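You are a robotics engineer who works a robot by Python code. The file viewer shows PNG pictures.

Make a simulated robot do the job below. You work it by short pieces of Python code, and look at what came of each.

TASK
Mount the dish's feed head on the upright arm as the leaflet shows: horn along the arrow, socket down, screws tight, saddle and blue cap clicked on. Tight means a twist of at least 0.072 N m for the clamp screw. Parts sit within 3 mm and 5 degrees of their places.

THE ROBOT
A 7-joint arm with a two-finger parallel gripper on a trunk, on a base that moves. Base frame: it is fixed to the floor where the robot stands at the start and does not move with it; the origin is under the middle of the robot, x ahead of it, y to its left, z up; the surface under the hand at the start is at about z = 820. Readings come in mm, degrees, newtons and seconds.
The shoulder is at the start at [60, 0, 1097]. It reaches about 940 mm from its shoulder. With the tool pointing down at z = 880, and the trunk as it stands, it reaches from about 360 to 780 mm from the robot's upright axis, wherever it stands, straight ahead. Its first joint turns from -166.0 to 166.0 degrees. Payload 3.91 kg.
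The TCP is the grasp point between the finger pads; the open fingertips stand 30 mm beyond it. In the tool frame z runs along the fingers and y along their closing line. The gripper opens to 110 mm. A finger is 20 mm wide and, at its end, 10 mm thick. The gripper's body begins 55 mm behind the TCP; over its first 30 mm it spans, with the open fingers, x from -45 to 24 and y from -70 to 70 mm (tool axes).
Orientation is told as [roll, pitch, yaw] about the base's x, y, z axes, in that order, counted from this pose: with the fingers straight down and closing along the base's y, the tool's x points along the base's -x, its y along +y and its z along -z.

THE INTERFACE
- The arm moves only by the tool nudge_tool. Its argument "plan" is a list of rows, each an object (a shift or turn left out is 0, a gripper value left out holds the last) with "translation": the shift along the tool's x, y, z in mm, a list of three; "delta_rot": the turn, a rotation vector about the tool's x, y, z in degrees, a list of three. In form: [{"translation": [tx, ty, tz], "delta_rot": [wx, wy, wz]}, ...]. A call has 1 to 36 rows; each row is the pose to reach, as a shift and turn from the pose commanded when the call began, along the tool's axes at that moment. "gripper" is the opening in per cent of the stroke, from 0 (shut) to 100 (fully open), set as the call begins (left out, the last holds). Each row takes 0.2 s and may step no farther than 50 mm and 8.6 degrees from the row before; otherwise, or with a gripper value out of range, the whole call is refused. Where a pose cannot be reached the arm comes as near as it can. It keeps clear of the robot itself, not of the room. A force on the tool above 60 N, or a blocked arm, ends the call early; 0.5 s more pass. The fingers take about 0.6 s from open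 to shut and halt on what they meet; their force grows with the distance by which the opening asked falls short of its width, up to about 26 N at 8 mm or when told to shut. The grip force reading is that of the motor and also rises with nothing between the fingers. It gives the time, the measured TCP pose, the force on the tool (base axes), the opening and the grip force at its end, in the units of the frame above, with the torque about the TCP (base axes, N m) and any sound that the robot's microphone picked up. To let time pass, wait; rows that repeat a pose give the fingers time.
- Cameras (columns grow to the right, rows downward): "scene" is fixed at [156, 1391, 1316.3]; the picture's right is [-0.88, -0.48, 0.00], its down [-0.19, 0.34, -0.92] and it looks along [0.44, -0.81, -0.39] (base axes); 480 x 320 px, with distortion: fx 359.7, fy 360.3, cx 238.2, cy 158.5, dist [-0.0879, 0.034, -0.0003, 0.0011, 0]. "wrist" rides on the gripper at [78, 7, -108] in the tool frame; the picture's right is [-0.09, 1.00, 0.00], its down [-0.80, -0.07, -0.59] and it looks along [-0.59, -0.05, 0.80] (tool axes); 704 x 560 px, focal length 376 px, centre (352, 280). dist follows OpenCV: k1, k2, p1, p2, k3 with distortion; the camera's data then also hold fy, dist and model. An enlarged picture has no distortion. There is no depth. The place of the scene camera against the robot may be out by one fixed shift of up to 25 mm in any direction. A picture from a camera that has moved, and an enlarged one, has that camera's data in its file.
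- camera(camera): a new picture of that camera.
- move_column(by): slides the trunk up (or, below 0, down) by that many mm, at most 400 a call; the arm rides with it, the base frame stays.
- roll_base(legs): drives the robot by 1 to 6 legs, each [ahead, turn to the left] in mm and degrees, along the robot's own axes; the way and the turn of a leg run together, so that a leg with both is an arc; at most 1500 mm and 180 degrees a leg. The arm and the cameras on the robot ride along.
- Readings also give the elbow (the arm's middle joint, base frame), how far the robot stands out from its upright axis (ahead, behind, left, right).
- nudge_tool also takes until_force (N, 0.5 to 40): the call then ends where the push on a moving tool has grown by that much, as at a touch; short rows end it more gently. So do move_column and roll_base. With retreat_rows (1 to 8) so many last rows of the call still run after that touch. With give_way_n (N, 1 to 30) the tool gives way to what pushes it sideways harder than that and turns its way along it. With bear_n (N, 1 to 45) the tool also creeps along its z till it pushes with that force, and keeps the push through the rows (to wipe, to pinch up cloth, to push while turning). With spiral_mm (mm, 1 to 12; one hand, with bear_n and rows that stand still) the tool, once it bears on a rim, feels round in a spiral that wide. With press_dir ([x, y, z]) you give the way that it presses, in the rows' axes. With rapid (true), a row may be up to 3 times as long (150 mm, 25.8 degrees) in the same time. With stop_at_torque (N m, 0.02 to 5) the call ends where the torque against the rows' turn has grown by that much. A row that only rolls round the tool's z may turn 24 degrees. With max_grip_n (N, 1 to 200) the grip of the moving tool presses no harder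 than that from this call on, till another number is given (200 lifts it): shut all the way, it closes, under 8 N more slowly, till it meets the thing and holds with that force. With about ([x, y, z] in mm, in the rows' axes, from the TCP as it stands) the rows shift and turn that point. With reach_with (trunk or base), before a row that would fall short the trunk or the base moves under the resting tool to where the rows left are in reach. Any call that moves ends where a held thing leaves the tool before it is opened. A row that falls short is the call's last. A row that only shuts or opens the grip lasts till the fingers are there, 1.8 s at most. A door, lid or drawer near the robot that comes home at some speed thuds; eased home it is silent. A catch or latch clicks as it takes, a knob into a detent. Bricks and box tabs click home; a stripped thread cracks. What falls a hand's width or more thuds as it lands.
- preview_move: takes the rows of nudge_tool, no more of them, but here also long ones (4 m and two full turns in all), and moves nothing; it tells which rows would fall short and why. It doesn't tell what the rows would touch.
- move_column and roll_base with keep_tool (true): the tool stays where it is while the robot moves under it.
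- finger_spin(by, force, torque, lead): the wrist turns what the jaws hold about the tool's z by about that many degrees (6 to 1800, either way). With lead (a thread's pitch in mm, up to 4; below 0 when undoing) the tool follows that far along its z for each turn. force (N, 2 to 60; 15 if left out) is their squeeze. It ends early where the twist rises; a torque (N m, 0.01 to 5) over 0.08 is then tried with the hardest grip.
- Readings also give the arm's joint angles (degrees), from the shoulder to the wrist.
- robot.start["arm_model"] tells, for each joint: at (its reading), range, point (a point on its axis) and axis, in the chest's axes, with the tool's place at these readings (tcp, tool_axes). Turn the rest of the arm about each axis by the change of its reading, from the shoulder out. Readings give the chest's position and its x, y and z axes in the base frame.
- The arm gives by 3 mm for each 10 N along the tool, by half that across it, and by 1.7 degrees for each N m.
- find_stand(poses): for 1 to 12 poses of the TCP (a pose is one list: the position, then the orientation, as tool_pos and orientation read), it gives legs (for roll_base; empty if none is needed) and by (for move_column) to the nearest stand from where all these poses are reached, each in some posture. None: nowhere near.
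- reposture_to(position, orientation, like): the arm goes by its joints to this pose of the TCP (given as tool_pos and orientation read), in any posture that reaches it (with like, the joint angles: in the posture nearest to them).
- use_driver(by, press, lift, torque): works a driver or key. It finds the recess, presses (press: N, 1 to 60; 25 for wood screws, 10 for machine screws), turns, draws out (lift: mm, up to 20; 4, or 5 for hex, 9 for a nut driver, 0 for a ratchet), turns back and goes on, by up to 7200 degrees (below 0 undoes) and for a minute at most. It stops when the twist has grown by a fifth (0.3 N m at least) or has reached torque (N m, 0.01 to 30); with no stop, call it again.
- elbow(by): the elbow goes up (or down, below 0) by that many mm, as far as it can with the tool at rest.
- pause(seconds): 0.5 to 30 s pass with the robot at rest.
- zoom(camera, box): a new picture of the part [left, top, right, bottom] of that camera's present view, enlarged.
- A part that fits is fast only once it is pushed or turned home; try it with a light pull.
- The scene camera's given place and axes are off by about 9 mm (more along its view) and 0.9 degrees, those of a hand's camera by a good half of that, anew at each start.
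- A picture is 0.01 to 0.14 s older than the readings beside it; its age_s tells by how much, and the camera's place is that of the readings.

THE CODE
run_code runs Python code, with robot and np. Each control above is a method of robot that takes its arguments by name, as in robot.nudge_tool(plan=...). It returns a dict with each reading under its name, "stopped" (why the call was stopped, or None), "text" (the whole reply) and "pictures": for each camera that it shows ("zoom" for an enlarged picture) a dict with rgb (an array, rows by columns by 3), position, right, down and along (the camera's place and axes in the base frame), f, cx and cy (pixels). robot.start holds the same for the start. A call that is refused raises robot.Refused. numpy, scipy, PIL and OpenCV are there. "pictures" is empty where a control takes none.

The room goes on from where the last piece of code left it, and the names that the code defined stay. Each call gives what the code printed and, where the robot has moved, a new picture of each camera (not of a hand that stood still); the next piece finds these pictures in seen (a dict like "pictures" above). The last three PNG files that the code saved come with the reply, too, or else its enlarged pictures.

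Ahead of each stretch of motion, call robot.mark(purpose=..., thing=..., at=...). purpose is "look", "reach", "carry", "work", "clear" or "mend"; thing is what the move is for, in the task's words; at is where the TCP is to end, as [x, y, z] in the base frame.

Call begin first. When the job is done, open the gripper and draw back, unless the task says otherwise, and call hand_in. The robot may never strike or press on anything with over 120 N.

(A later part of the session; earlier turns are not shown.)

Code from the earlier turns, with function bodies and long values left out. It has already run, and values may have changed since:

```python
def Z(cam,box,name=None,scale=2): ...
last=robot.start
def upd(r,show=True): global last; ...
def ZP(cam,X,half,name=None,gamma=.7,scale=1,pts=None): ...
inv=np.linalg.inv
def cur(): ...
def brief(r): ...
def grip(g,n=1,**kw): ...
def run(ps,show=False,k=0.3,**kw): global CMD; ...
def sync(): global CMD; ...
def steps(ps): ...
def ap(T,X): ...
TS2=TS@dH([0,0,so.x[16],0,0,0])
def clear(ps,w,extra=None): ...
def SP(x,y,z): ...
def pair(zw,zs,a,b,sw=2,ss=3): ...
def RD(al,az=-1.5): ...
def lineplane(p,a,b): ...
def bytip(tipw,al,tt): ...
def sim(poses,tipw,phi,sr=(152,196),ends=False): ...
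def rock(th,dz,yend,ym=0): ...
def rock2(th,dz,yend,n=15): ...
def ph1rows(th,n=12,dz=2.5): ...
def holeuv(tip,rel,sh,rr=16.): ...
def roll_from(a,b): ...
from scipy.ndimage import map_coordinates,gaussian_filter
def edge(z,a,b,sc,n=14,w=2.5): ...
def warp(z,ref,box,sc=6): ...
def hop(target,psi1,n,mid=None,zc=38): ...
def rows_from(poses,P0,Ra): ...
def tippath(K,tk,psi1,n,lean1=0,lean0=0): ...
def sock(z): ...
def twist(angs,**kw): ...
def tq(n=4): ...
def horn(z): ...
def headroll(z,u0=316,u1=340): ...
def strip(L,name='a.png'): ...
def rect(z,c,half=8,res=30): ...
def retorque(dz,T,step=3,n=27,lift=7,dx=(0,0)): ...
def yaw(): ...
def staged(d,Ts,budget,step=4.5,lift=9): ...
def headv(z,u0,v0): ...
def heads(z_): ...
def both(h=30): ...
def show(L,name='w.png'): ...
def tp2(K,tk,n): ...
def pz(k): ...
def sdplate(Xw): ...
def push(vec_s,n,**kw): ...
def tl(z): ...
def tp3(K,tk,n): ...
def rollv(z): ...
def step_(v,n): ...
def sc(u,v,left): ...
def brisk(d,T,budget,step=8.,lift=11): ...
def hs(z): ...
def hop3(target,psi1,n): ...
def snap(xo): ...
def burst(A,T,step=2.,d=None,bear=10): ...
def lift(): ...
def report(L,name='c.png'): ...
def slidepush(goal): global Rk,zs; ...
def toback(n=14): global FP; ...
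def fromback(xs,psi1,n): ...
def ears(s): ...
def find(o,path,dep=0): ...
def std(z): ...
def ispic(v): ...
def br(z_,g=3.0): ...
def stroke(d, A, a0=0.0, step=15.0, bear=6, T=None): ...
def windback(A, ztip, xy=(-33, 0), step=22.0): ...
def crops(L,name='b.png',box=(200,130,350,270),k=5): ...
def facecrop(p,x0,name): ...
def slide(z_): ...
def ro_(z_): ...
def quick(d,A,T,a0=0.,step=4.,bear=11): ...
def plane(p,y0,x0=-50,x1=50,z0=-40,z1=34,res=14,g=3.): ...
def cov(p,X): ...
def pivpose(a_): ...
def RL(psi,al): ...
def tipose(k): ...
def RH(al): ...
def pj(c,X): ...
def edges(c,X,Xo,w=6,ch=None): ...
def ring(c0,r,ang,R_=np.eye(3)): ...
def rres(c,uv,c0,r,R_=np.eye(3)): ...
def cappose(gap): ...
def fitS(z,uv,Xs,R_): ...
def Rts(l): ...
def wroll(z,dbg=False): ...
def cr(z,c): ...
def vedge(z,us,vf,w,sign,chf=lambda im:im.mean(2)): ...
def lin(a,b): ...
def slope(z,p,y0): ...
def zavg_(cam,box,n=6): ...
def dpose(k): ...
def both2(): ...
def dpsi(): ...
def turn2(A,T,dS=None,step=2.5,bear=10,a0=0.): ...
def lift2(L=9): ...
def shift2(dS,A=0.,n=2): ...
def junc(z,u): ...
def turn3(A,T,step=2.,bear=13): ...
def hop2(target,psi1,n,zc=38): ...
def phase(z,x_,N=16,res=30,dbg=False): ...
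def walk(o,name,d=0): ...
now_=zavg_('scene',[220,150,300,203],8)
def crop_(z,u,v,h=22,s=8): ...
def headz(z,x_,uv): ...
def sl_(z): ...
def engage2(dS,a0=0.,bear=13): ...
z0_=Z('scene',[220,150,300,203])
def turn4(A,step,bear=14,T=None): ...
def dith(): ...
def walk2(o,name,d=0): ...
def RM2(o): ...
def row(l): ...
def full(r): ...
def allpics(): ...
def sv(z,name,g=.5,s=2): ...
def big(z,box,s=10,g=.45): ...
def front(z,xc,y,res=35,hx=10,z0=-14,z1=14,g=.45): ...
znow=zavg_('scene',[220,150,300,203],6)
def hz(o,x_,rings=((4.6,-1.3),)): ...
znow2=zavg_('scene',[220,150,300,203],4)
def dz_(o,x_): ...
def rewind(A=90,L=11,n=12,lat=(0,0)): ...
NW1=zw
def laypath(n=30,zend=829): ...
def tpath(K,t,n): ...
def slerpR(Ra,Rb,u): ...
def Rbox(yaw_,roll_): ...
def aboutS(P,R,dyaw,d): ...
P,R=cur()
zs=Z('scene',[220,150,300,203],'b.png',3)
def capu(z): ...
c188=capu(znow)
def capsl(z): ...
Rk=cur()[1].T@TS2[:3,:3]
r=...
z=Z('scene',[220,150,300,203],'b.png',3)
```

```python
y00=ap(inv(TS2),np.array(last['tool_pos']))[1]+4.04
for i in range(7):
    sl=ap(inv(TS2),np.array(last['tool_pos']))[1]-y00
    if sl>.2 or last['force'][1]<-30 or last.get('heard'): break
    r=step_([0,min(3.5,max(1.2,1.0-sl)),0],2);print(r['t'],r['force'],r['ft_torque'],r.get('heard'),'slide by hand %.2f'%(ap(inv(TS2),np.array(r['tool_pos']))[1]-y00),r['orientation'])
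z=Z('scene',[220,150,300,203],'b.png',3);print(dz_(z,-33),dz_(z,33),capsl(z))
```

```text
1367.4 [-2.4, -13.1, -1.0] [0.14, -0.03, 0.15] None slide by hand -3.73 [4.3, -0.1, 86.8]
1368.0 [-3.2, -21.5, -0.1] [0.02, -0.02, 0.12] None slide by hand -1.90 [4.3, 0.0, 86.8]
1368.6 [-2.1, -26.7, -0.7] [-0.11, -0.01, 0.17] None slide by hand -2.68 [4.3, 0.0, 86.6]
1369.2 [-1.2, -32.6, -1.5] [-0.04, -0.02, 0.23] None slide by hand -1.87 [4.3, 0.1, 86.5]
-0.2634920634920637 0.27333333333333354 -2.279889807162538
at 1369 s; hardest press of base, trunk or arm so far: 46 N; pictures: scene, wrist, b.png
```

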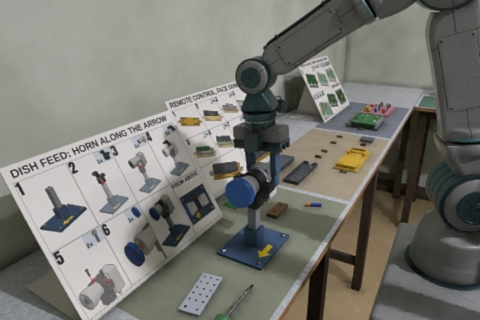

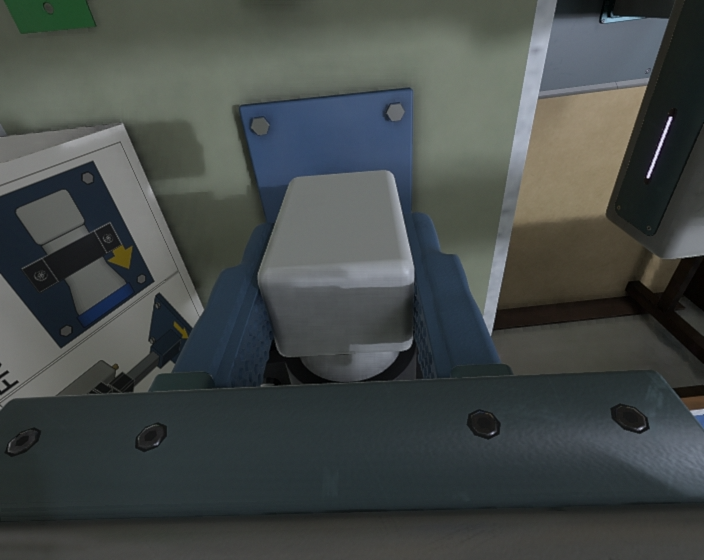

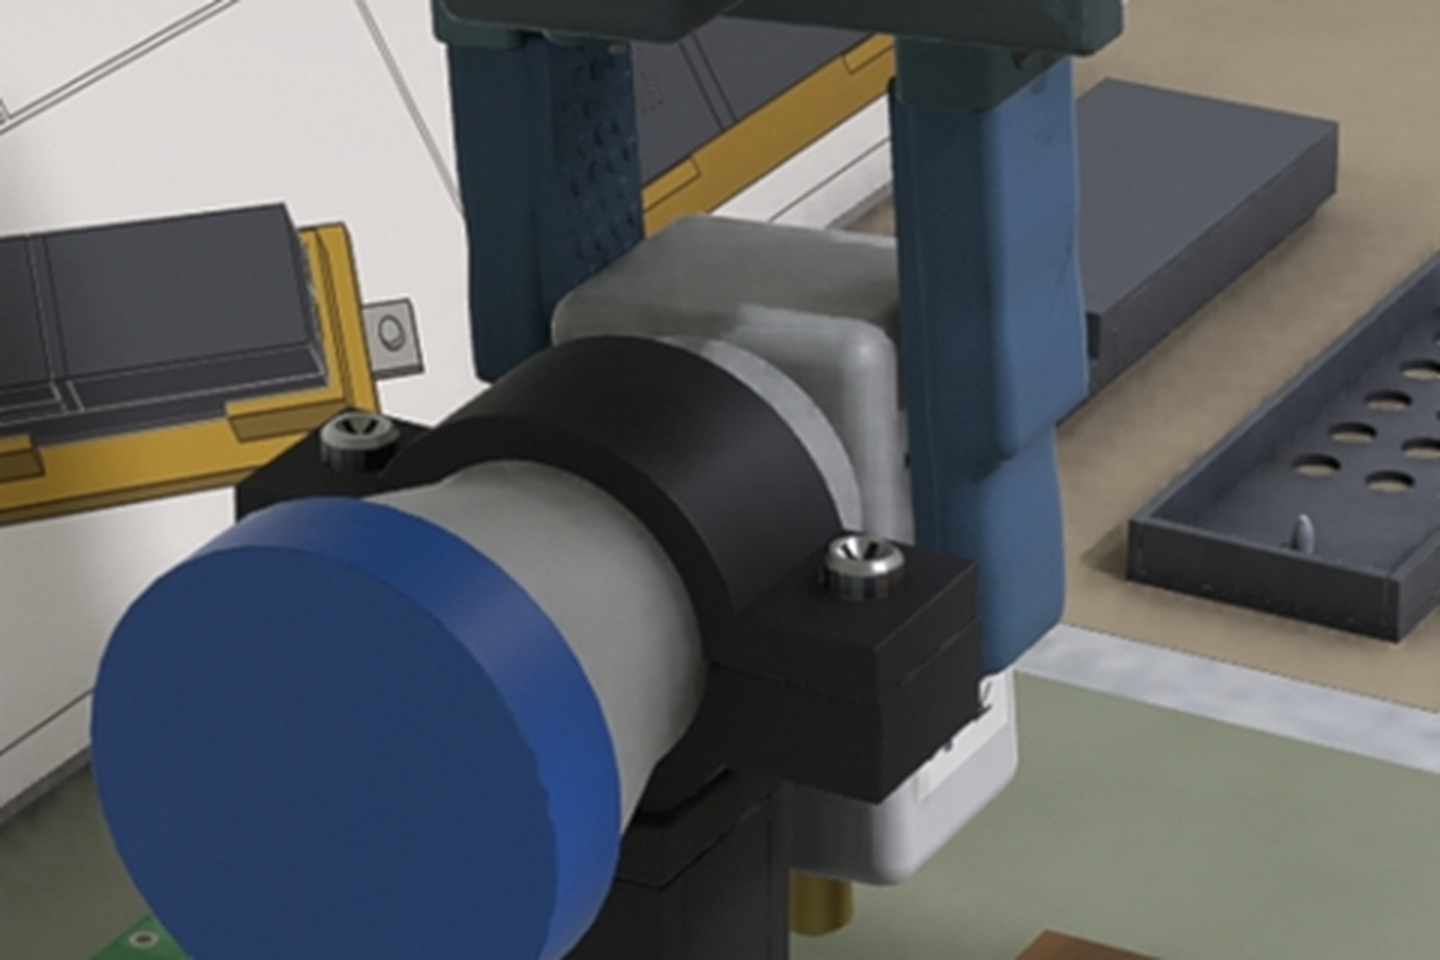

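```python
sl=capsl(z)
for i in range(6):
    if sl>.7 or last.get('heard'): break
    r=step_([0,1.0 if last['force'][1]>-35 else .3,0],3)
    z=Z('scene',[220,150,300,203]);sl=capsl(z);print(r['t'],r['force'],r['ft_torque'],r.get('heard'),'slide %.2f'%sl)
sv(z,'b.png',1,3)
```

```text
1370.0 [-1.3, -32.6, -3.3] [-0.15, -0.03, 0.15] None slide -1.44
1370.7 [-4.3, -32.7, 0.5] [-0.17, -0.06, 0.2] None slide -0.60
1371.4 [-2.7, -31.0, -1.3] [-0.14, -0.04, 0.22] None slide 0.68
1372.1 [-1.7, -31.3, -2.4] [-0.13, 0.0, 0.1] None slide 1.80
at 1372 s; hardest press of base, trunk or arm so far: 46 N; pictures: scene, wrist, b.png
```

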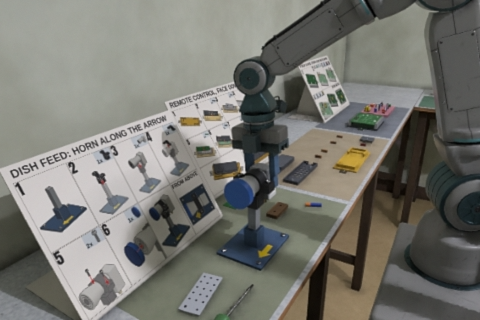

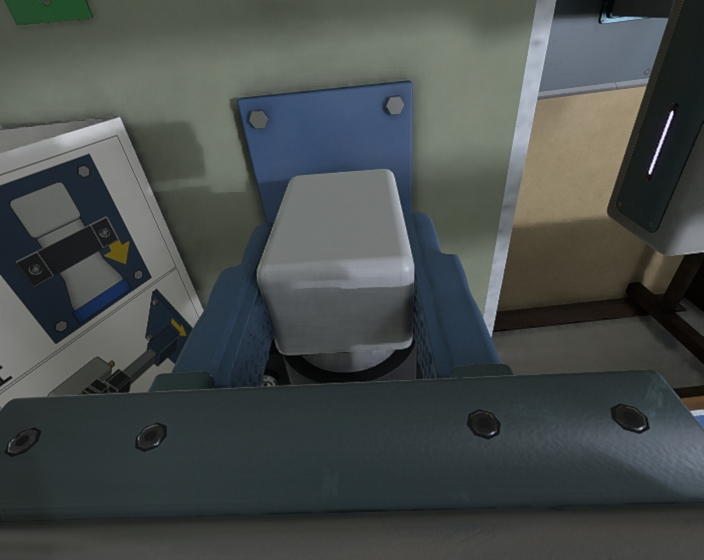

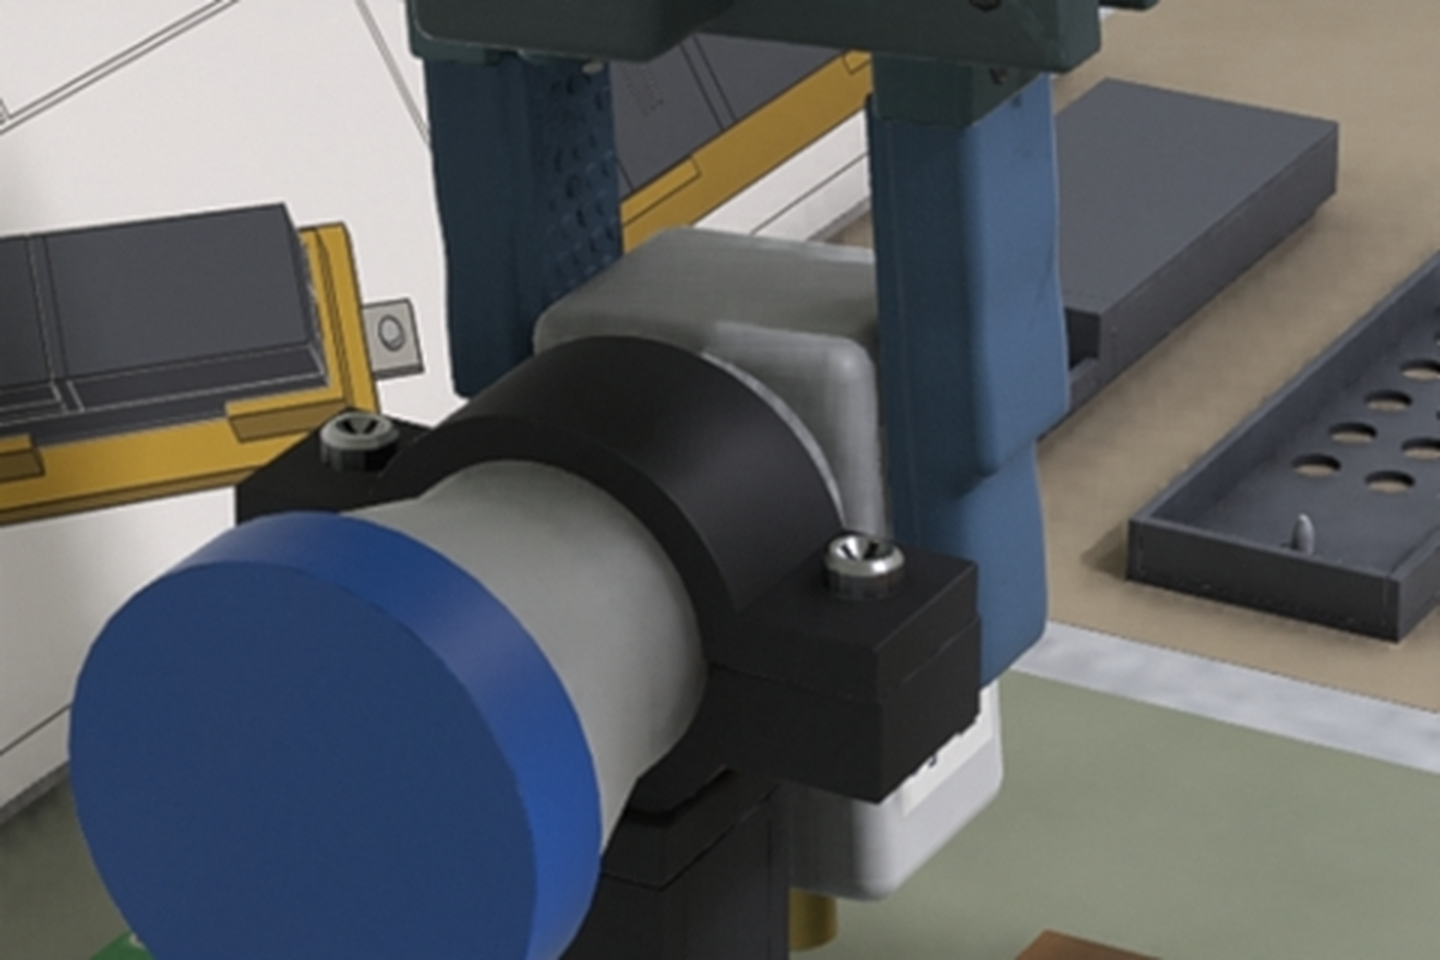

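```python
r=step_([-.8,-15.5,-.5],4);brief(r)
z=Z('scene',[220,150,300,203]);print(capsl(z))
```

```text
t 1373.4 pos [472.88 736.08 986.09] ori [ 4.23  0.3  86.77] F [3.4, 2.8, -0.1] T [-0.14, -0.01, -0.12] w 43.8 g 26.6 stop None {'hardest press of base, trunk or arm so far': '46 N', 'stops so far': 4}
2.2545454545454335
at 1373 s; hardest press of base, trunk or arm so far: 46 N; pictures: scene, wrist, 3063_zoom.png
```

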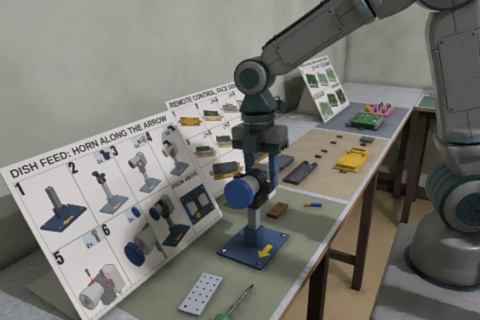

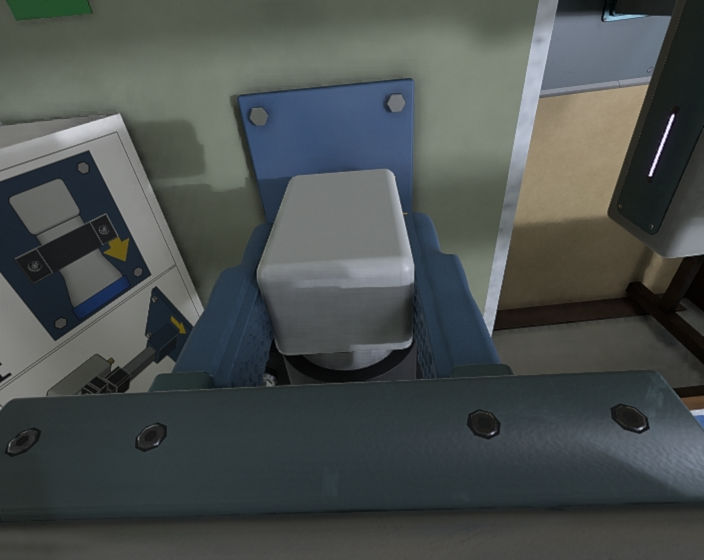

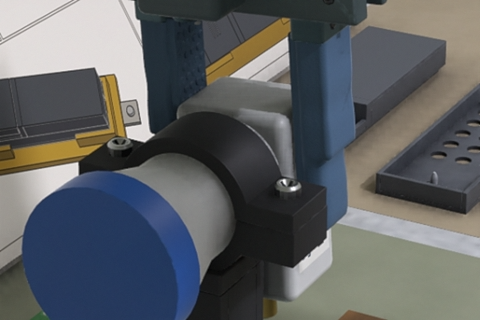

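```python
r=step_([1.2,-6.5,0],3)
for i in range(6):
    z=Z('scene',[220,150,300,203]);sl=capsl(z);print(r['t'],r['force'],r['ft_torque'],r.get('heard'),'slide %.2f'%sl)
    if sl<1.45 or last.get('heard') or r['force'][1]>30: break
    r=step_([0,-1.8,0],2)
F=np.array(last['force']);r=step_([F[0]/2.2,F[1]/2.15,0],3);brief(r)
z=Z('scene',[220,150,300,203],'b.png',3);print(capsl(z))
```

```text
1374.2 [1.2, 20.3, -0.3] [-0.21, 0.02, -0.12] None slide 1.86
1374.7 [0.1, 22.5, 0.2] [-0.15, 0.03, -0.07] None slide 1.46
1375.6 [-0.7, 22.0, -1.4] [-0.12, 0.05, -0.03] None slide 0.64
t 1376.7 pos [472.61 733.79 985.69] ori [ 4.37 -0.07 86.81] F [0.0, -0.1, -0.1] T [0.05, -0.04, 0.17] w 43.8 g 26.3 stop None {'hardest press of base, trunk or arm so far': '46 N', 'stops so far': 4}
0.39779614325067447
at 1377 s; hardest press of base, trunk or arm so far: 46 N; pictures: scene, wrist, b.png
```

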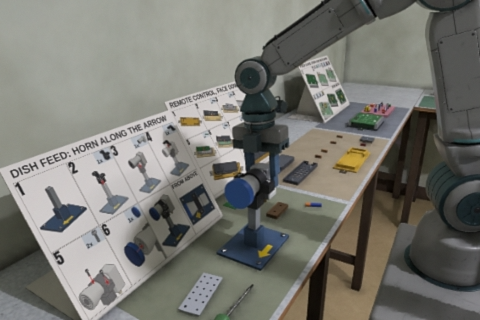

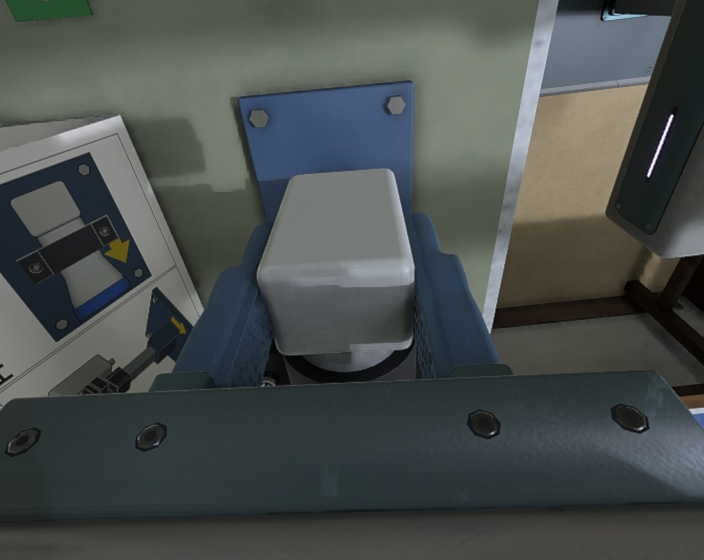

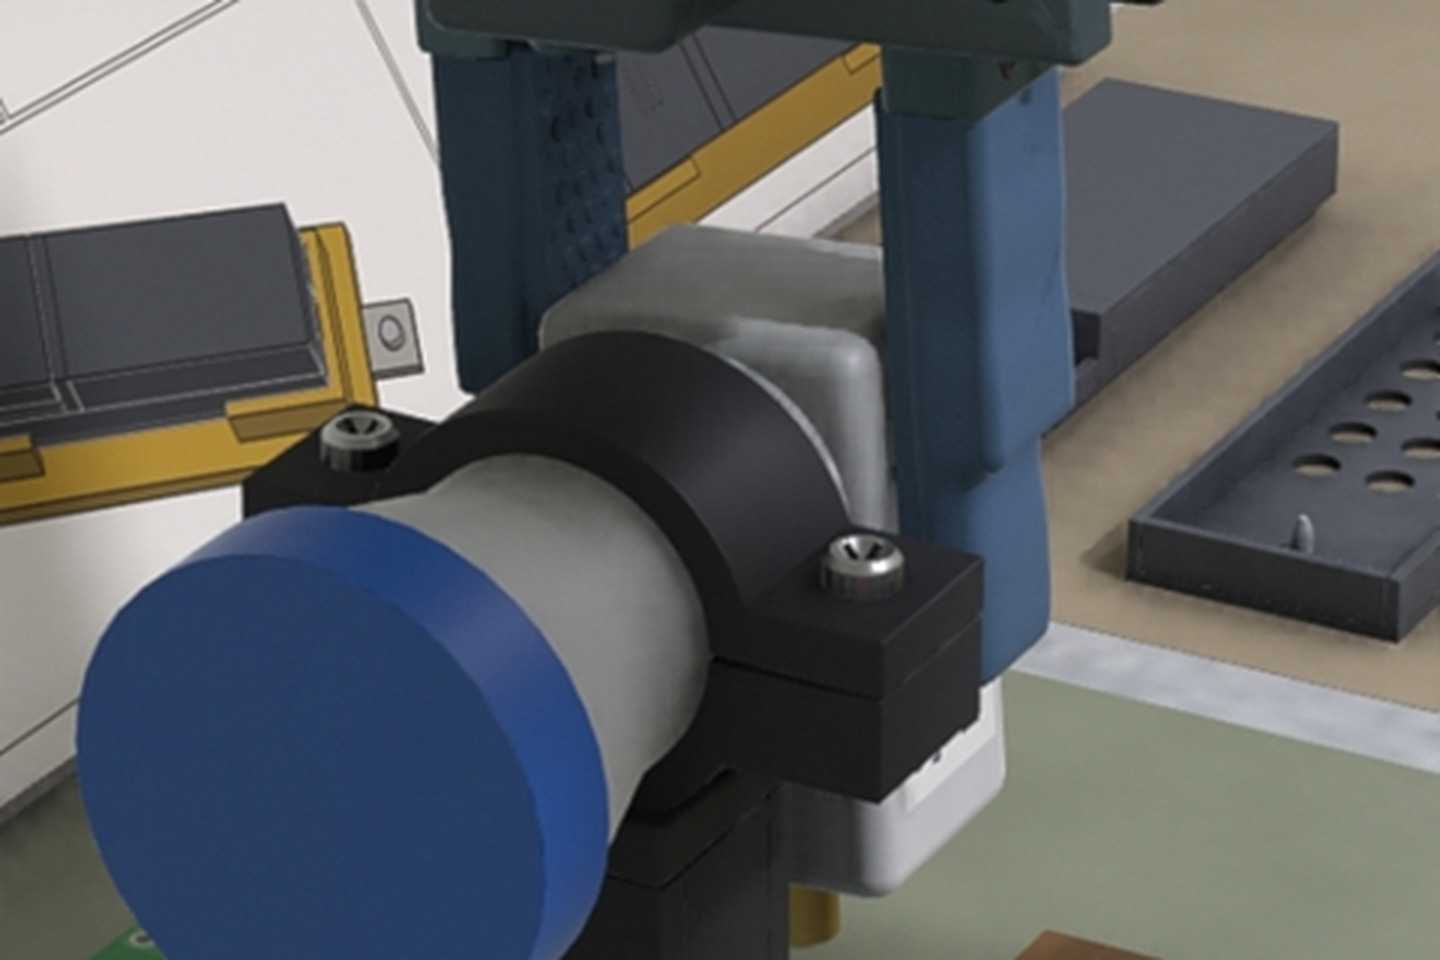

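```python
sync();P,R=cur()
robot.mark(purpose='clear',thing='feed head',at=[float(x) for x in P-R[:,2]*64])
r=run([(P-R[:,2]*64*u,R) for u in (0,0,.12,.45,.8,1)],k=1,gripper=70);full(r)
zs=Z('scene',[220,150,300,203],'b.png',3);print(headroll(zs,306,345),capsl(zs),dz_(zs,-33),dz_(zs,33))
B1=both2();show([B1,[NW1,B1[1]]],'a.png');print(phase(B1[0],-33),phase(B1[1],33))
```

```text
t 1378.7 pos [ 475.52  733.09 1049.95] ori [ 4.43 -0.11 86.94] F [-0.3, -0.1, -0.7] T [0.01, 0.01, -0.02] w 76.7 g 0.1 stop None {'hardest press of base, trunk or arm so far': '46 N', 'stops so far': 4}
  q [-19.1, 5.8, -8.6, 108.3, 2.0, 70.2, -79.3] elbow [159.9, 684.4, 1362.8] chest z 988.7
    [] q [-19.   6.  -9. 108.   2.  70. -79.] elbow [159.9, 684.4, 1362.8] chest [26.0, 669.1, 988.7]
roll 4.25  slide 0.67 0.4694214876032907 -0.20793650793650817 0.3085714285714288
15.7 16.8
at 1379 s; hardest press of base, trunk or arm so far: 46 N; pictures: scene, wrist, b.png, a.png
```

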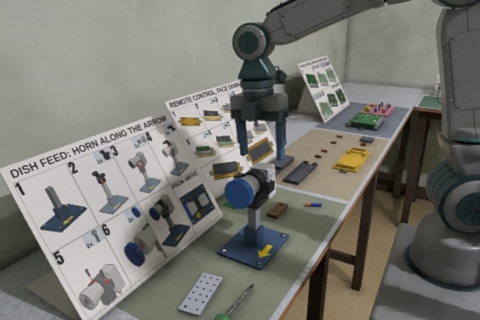

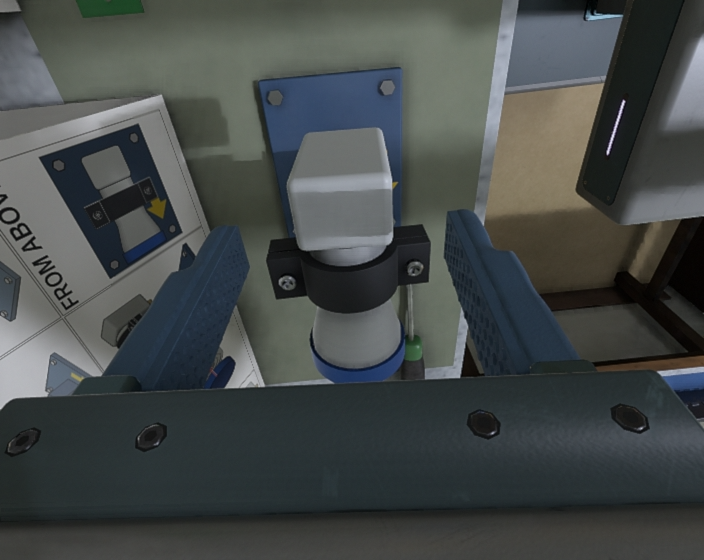

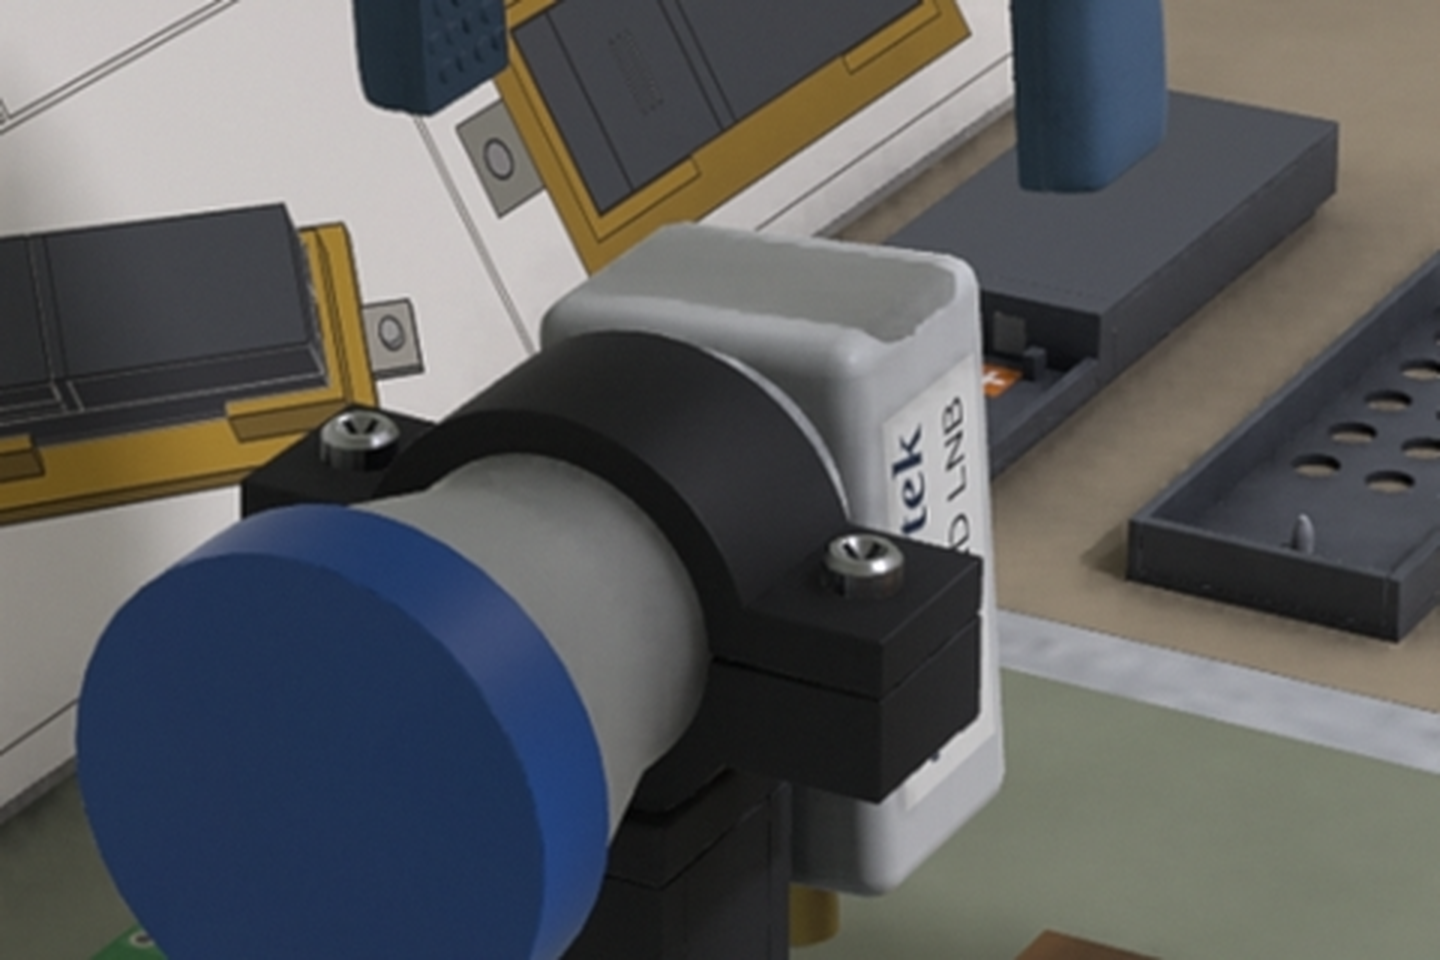

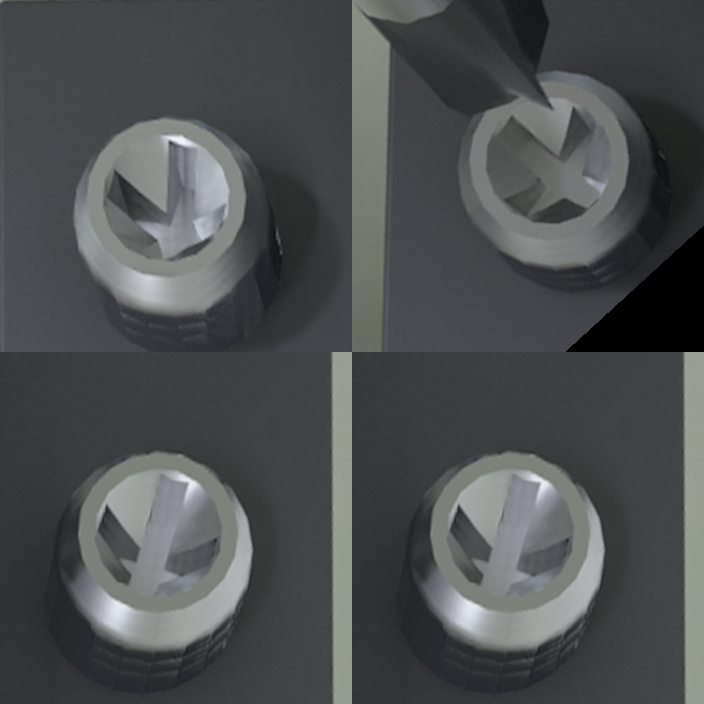

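```python
P,R=cur();Rc_=RH(62);Pc_=SP(-.3,70,16)
K=tpath([[*P,0],[*SP(3,10,76),.35],[*SP(0,68,68),.85],[*(Pc_-Rc_[:,2]*26),1],[*Pc_,1]],[0,2.5,5.5,7.3,9.3],10)
ps=[(k[:3],slerpR(R,Rc_,k[3])) for k in K];print(steps(ps));clear(ps,77)
robot.mark(purpose='reach',thing='blue cap',at=[float(x) for x in Pc_])
r=run(ps,k=1);full(r)
zw=ZP('wrist',SP(0,50,5),200,'a.png',scale=2);zs=Z('scene',[210,150,300,210],'b.png',3)
```

```text
(np.float64(23.87156982420165), np.float64(5.768035670875169))
clearance work/leaflet/table [ 11.18 134.71 143.48] [8 9 9]
t 1381.2 pos [480.59 844.75 996.8 ] ori [ 0.13 27.73 86.49] F [-0.6, -0.6, 0.4] T [-0.01, 0.02, 0.01] w 76.7 g 0.0 stop None {'hardest press of base, trunk or arm so far': '46 N', 'stops so far': 4}
  q [-40.2, 20.3, -4.9, 101.9, -20.8, 76.2, -44.9] elbow [219.5, 771.4, 1330.7] chest z 988.7
    [] q [-40.  20.  -5. 102. -21.  76. -45.] elbow [219.5, 771.4, 1330.7] chest [26.0, 669.2, 988.7]
at 1381 s; hardest press of base, trunk or arm so far: 46 N; pictures: scene, wrist, a.png, b.png
```

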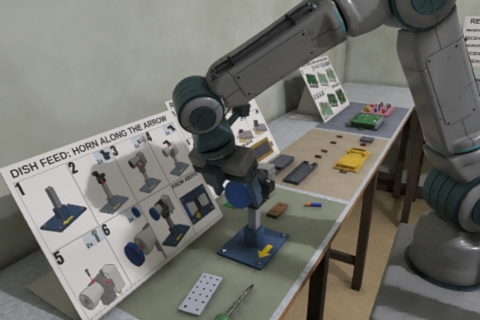

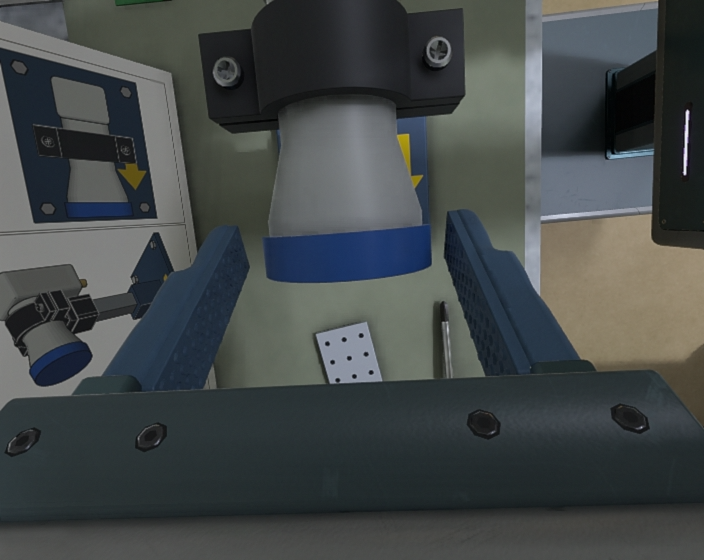

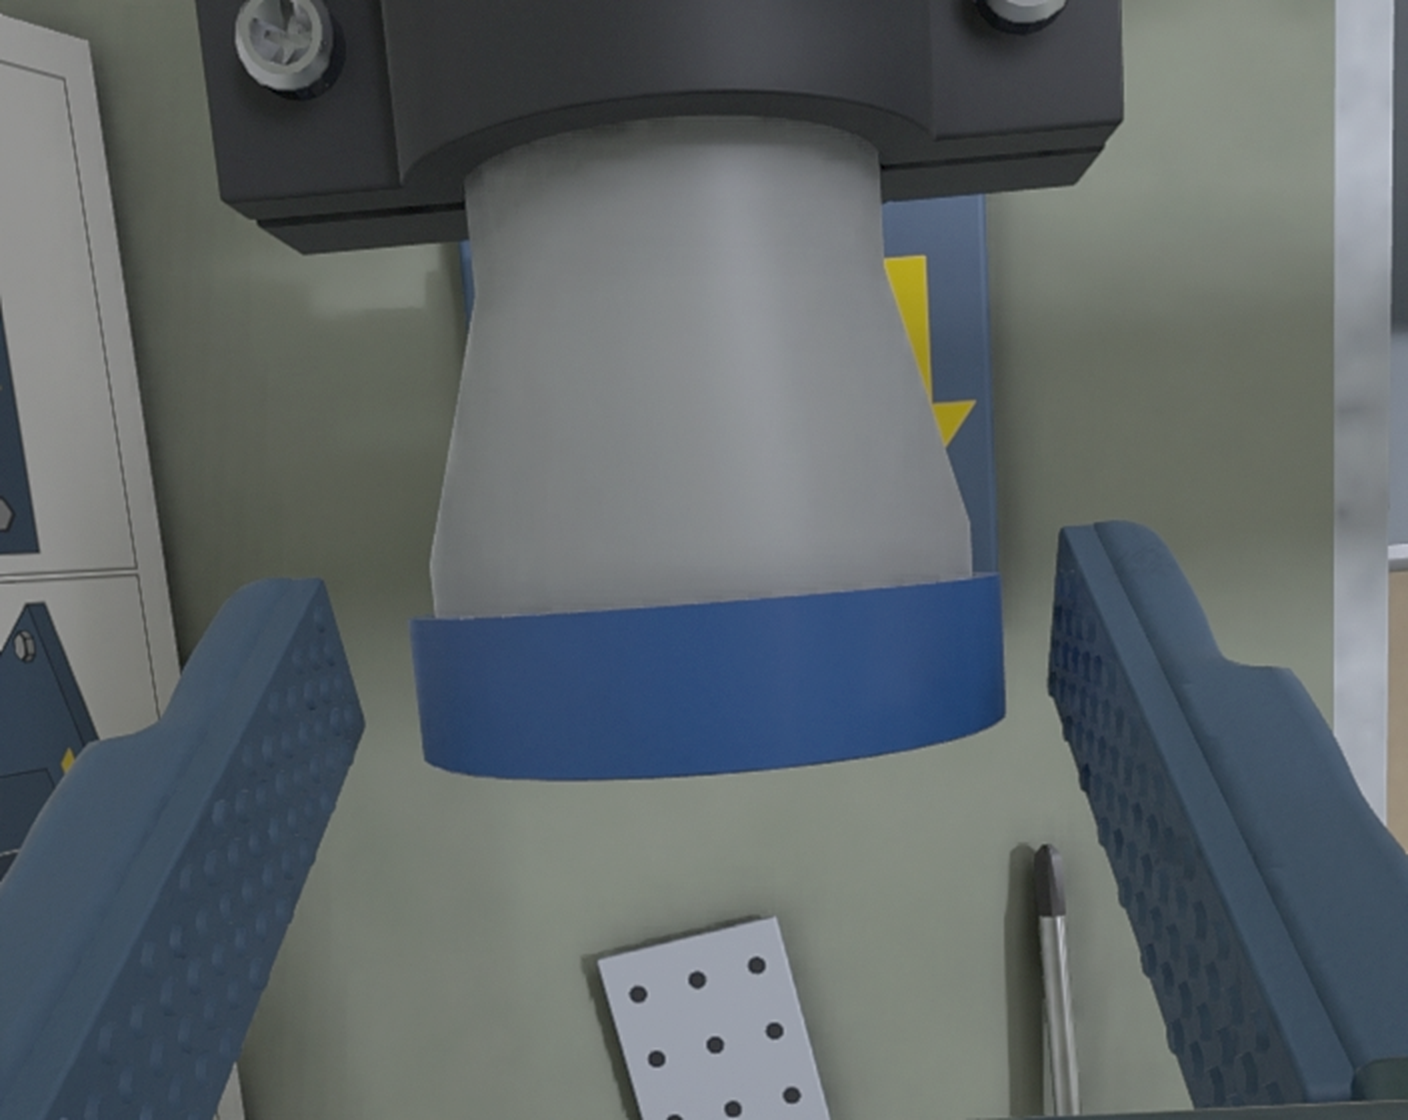

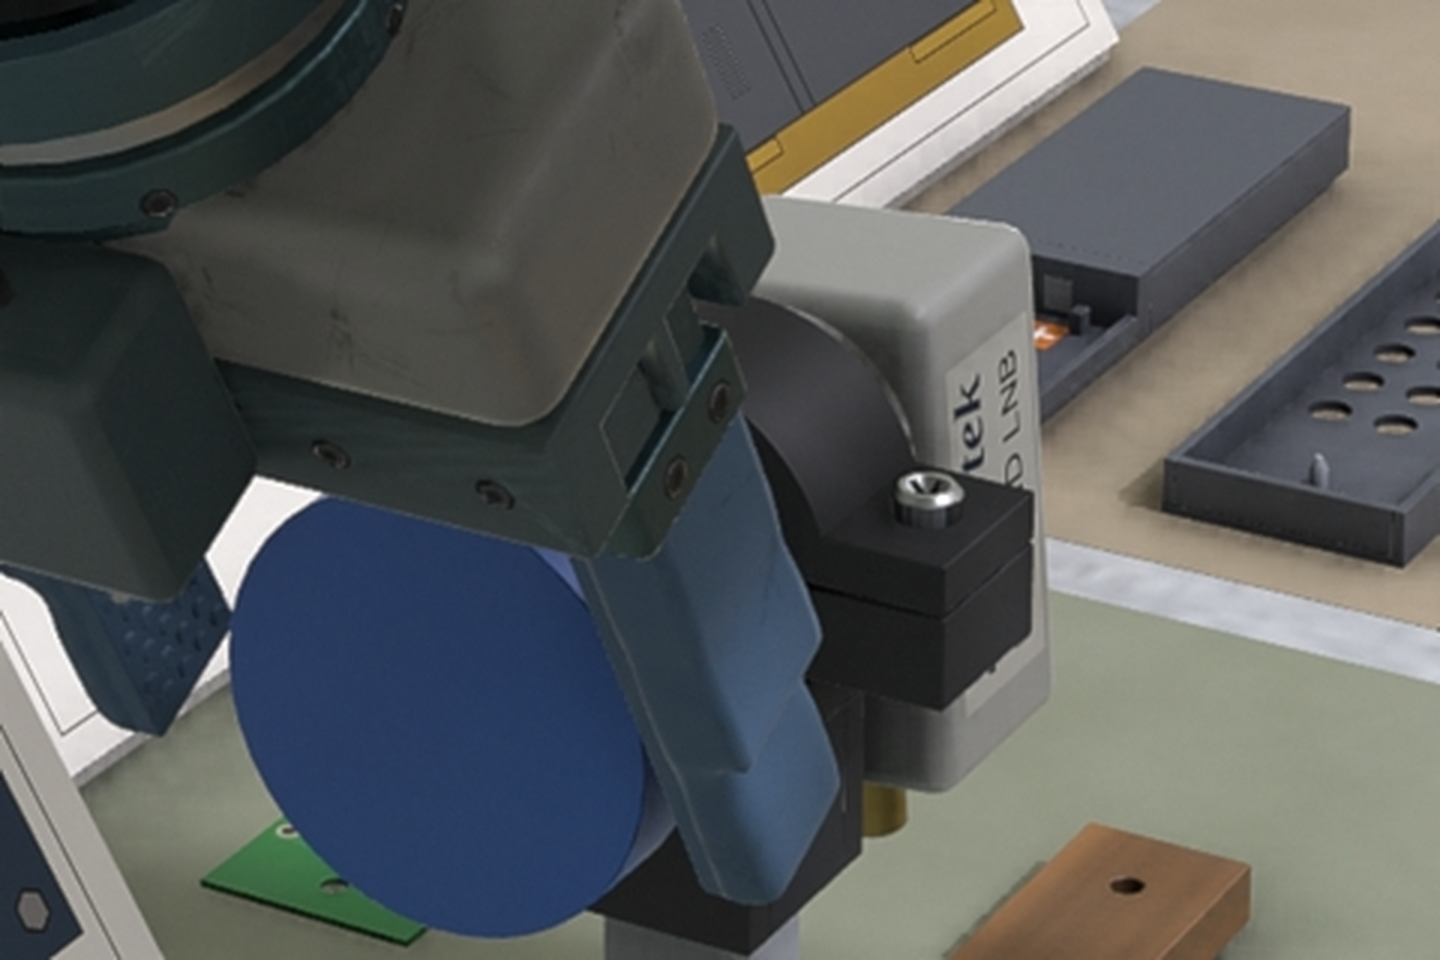

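```python
B2=both2();show([B1,B2],'c.png');print(phase(B2[0],-33),phase(B2[1],33))
P,R=cur();r=run([(P+R@np.array([0,1.5,0]),R)],k=1,gripper=58)
zw=Z('wrist',[230,160,470,350],'a.png',2)
```

```text
15.8 16.8
t 1381.8 pos [477.92 844.51 995.39] ori [ 0.05 27.79 86.53] F [0.2, -0.3, -0.2] T [-0.02, -0.01, -0.02] w 63.7 g 0.0 stop None {'hardest press of base, trunk or arm so far': '46 N', 'stops so far': 4}
  q [-40.3, 20.2, -4.8, 102.1, -20.8, 76.2, -44.7] elbow [221.5, 767.1, 1332.5] chest z 988.7
at 1382 s; hardest press of base, trunk or arm so far: 46 N; pictures: scene, wrist, c.png, a.png
```

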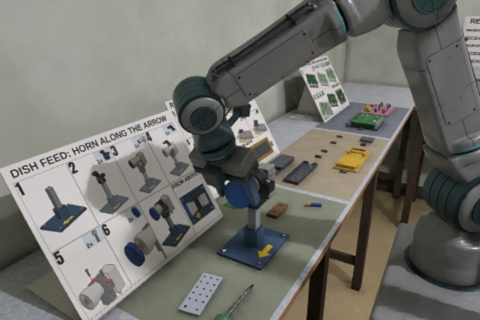

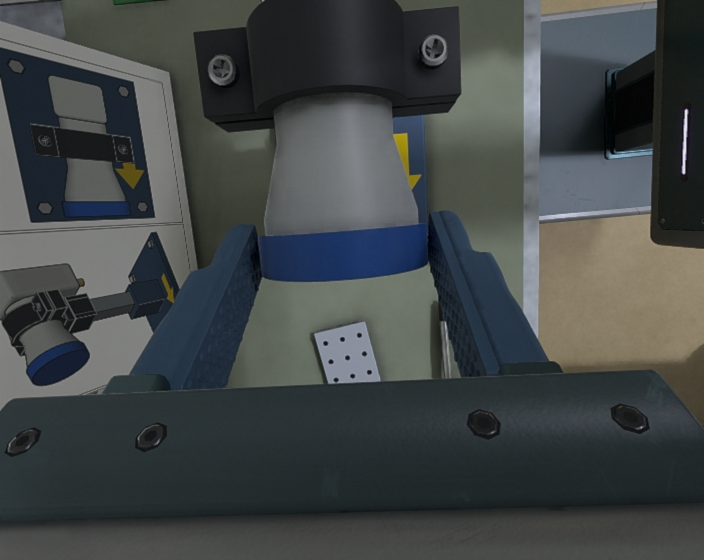

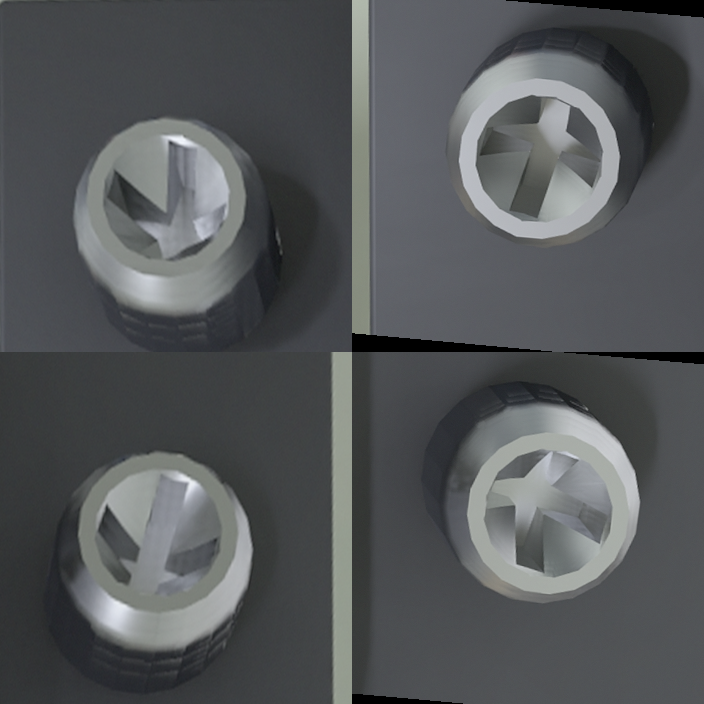

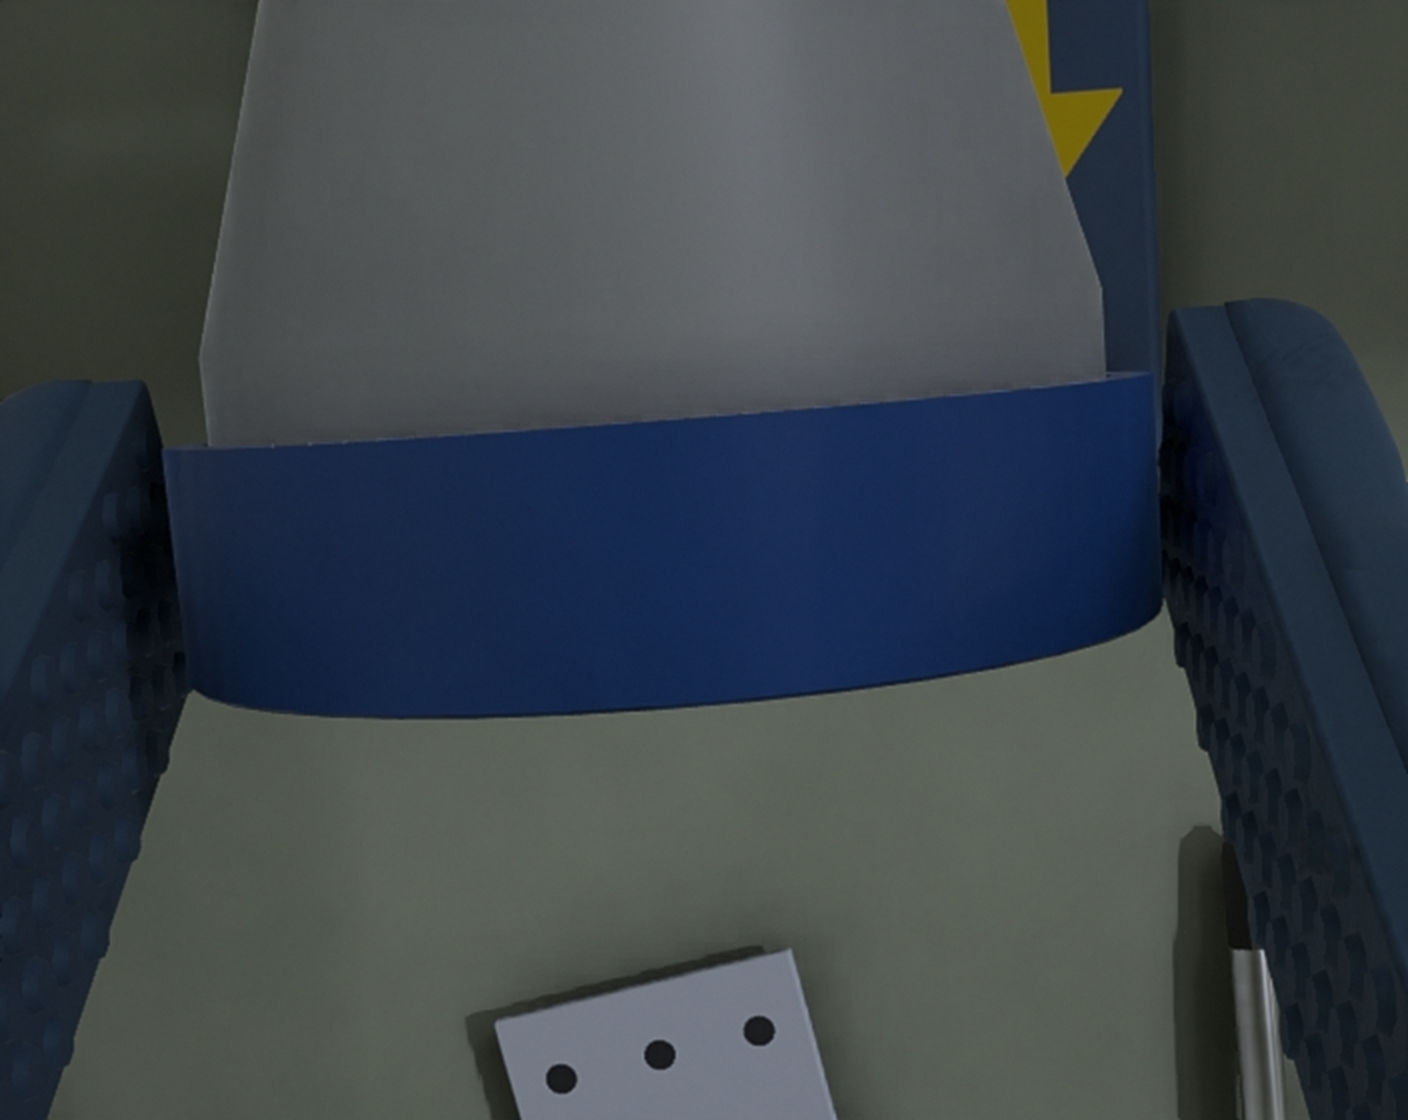

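```python
robot.mark(purpose='work',thing='blue cap',at=[float(x) for x in cur()[0]])
Rk=cur()[1].T@TS2[:3,:3]
r=grip(49);p0=np.array(r['tool_pos'])
r=step_([0,2.8,0],3);brief(r);print(np.array(r['tool_pos'])-p0)
zw=Z('wrist',[230,160,470,350],'a.png',2)
if r['force'][1]<-3.5 and not r.get('heard'):
    r=step_([0,-2.6,0],1);brief(r);r=grip(68)
sync()
```

```text
t 1382.5 pos [477.89 844.67 995.28] ori [ 0.06 27.81 86.53] F [-1.5, -0.3, 0.9] T [0.0, 0.04, 0.01] w 58.5 g 13.1 stop None {'mean force': [-0.15, 0.0, 0.22], 'heard': 'pop', 'hardest press of base, trunk or arm so far': '46 N', 'stops so far': 4}
t 1383.4 pos [477.2  847.53 995.08] ori [ 0.16 27.79 86.59] F [-0.5, -0.7, 0.1] T [-0.02, 0.0, -0.01] w 58.5 g 13.0 stop None {'hardest press of base, trunk or arm so far': '46 N', 'stops so far': 4}
[-1.5  1.2  0.1]
at 1384 s; hardest press of base, trunk or arm so far: 46 N; pictures: scene, wrist, a.png
```

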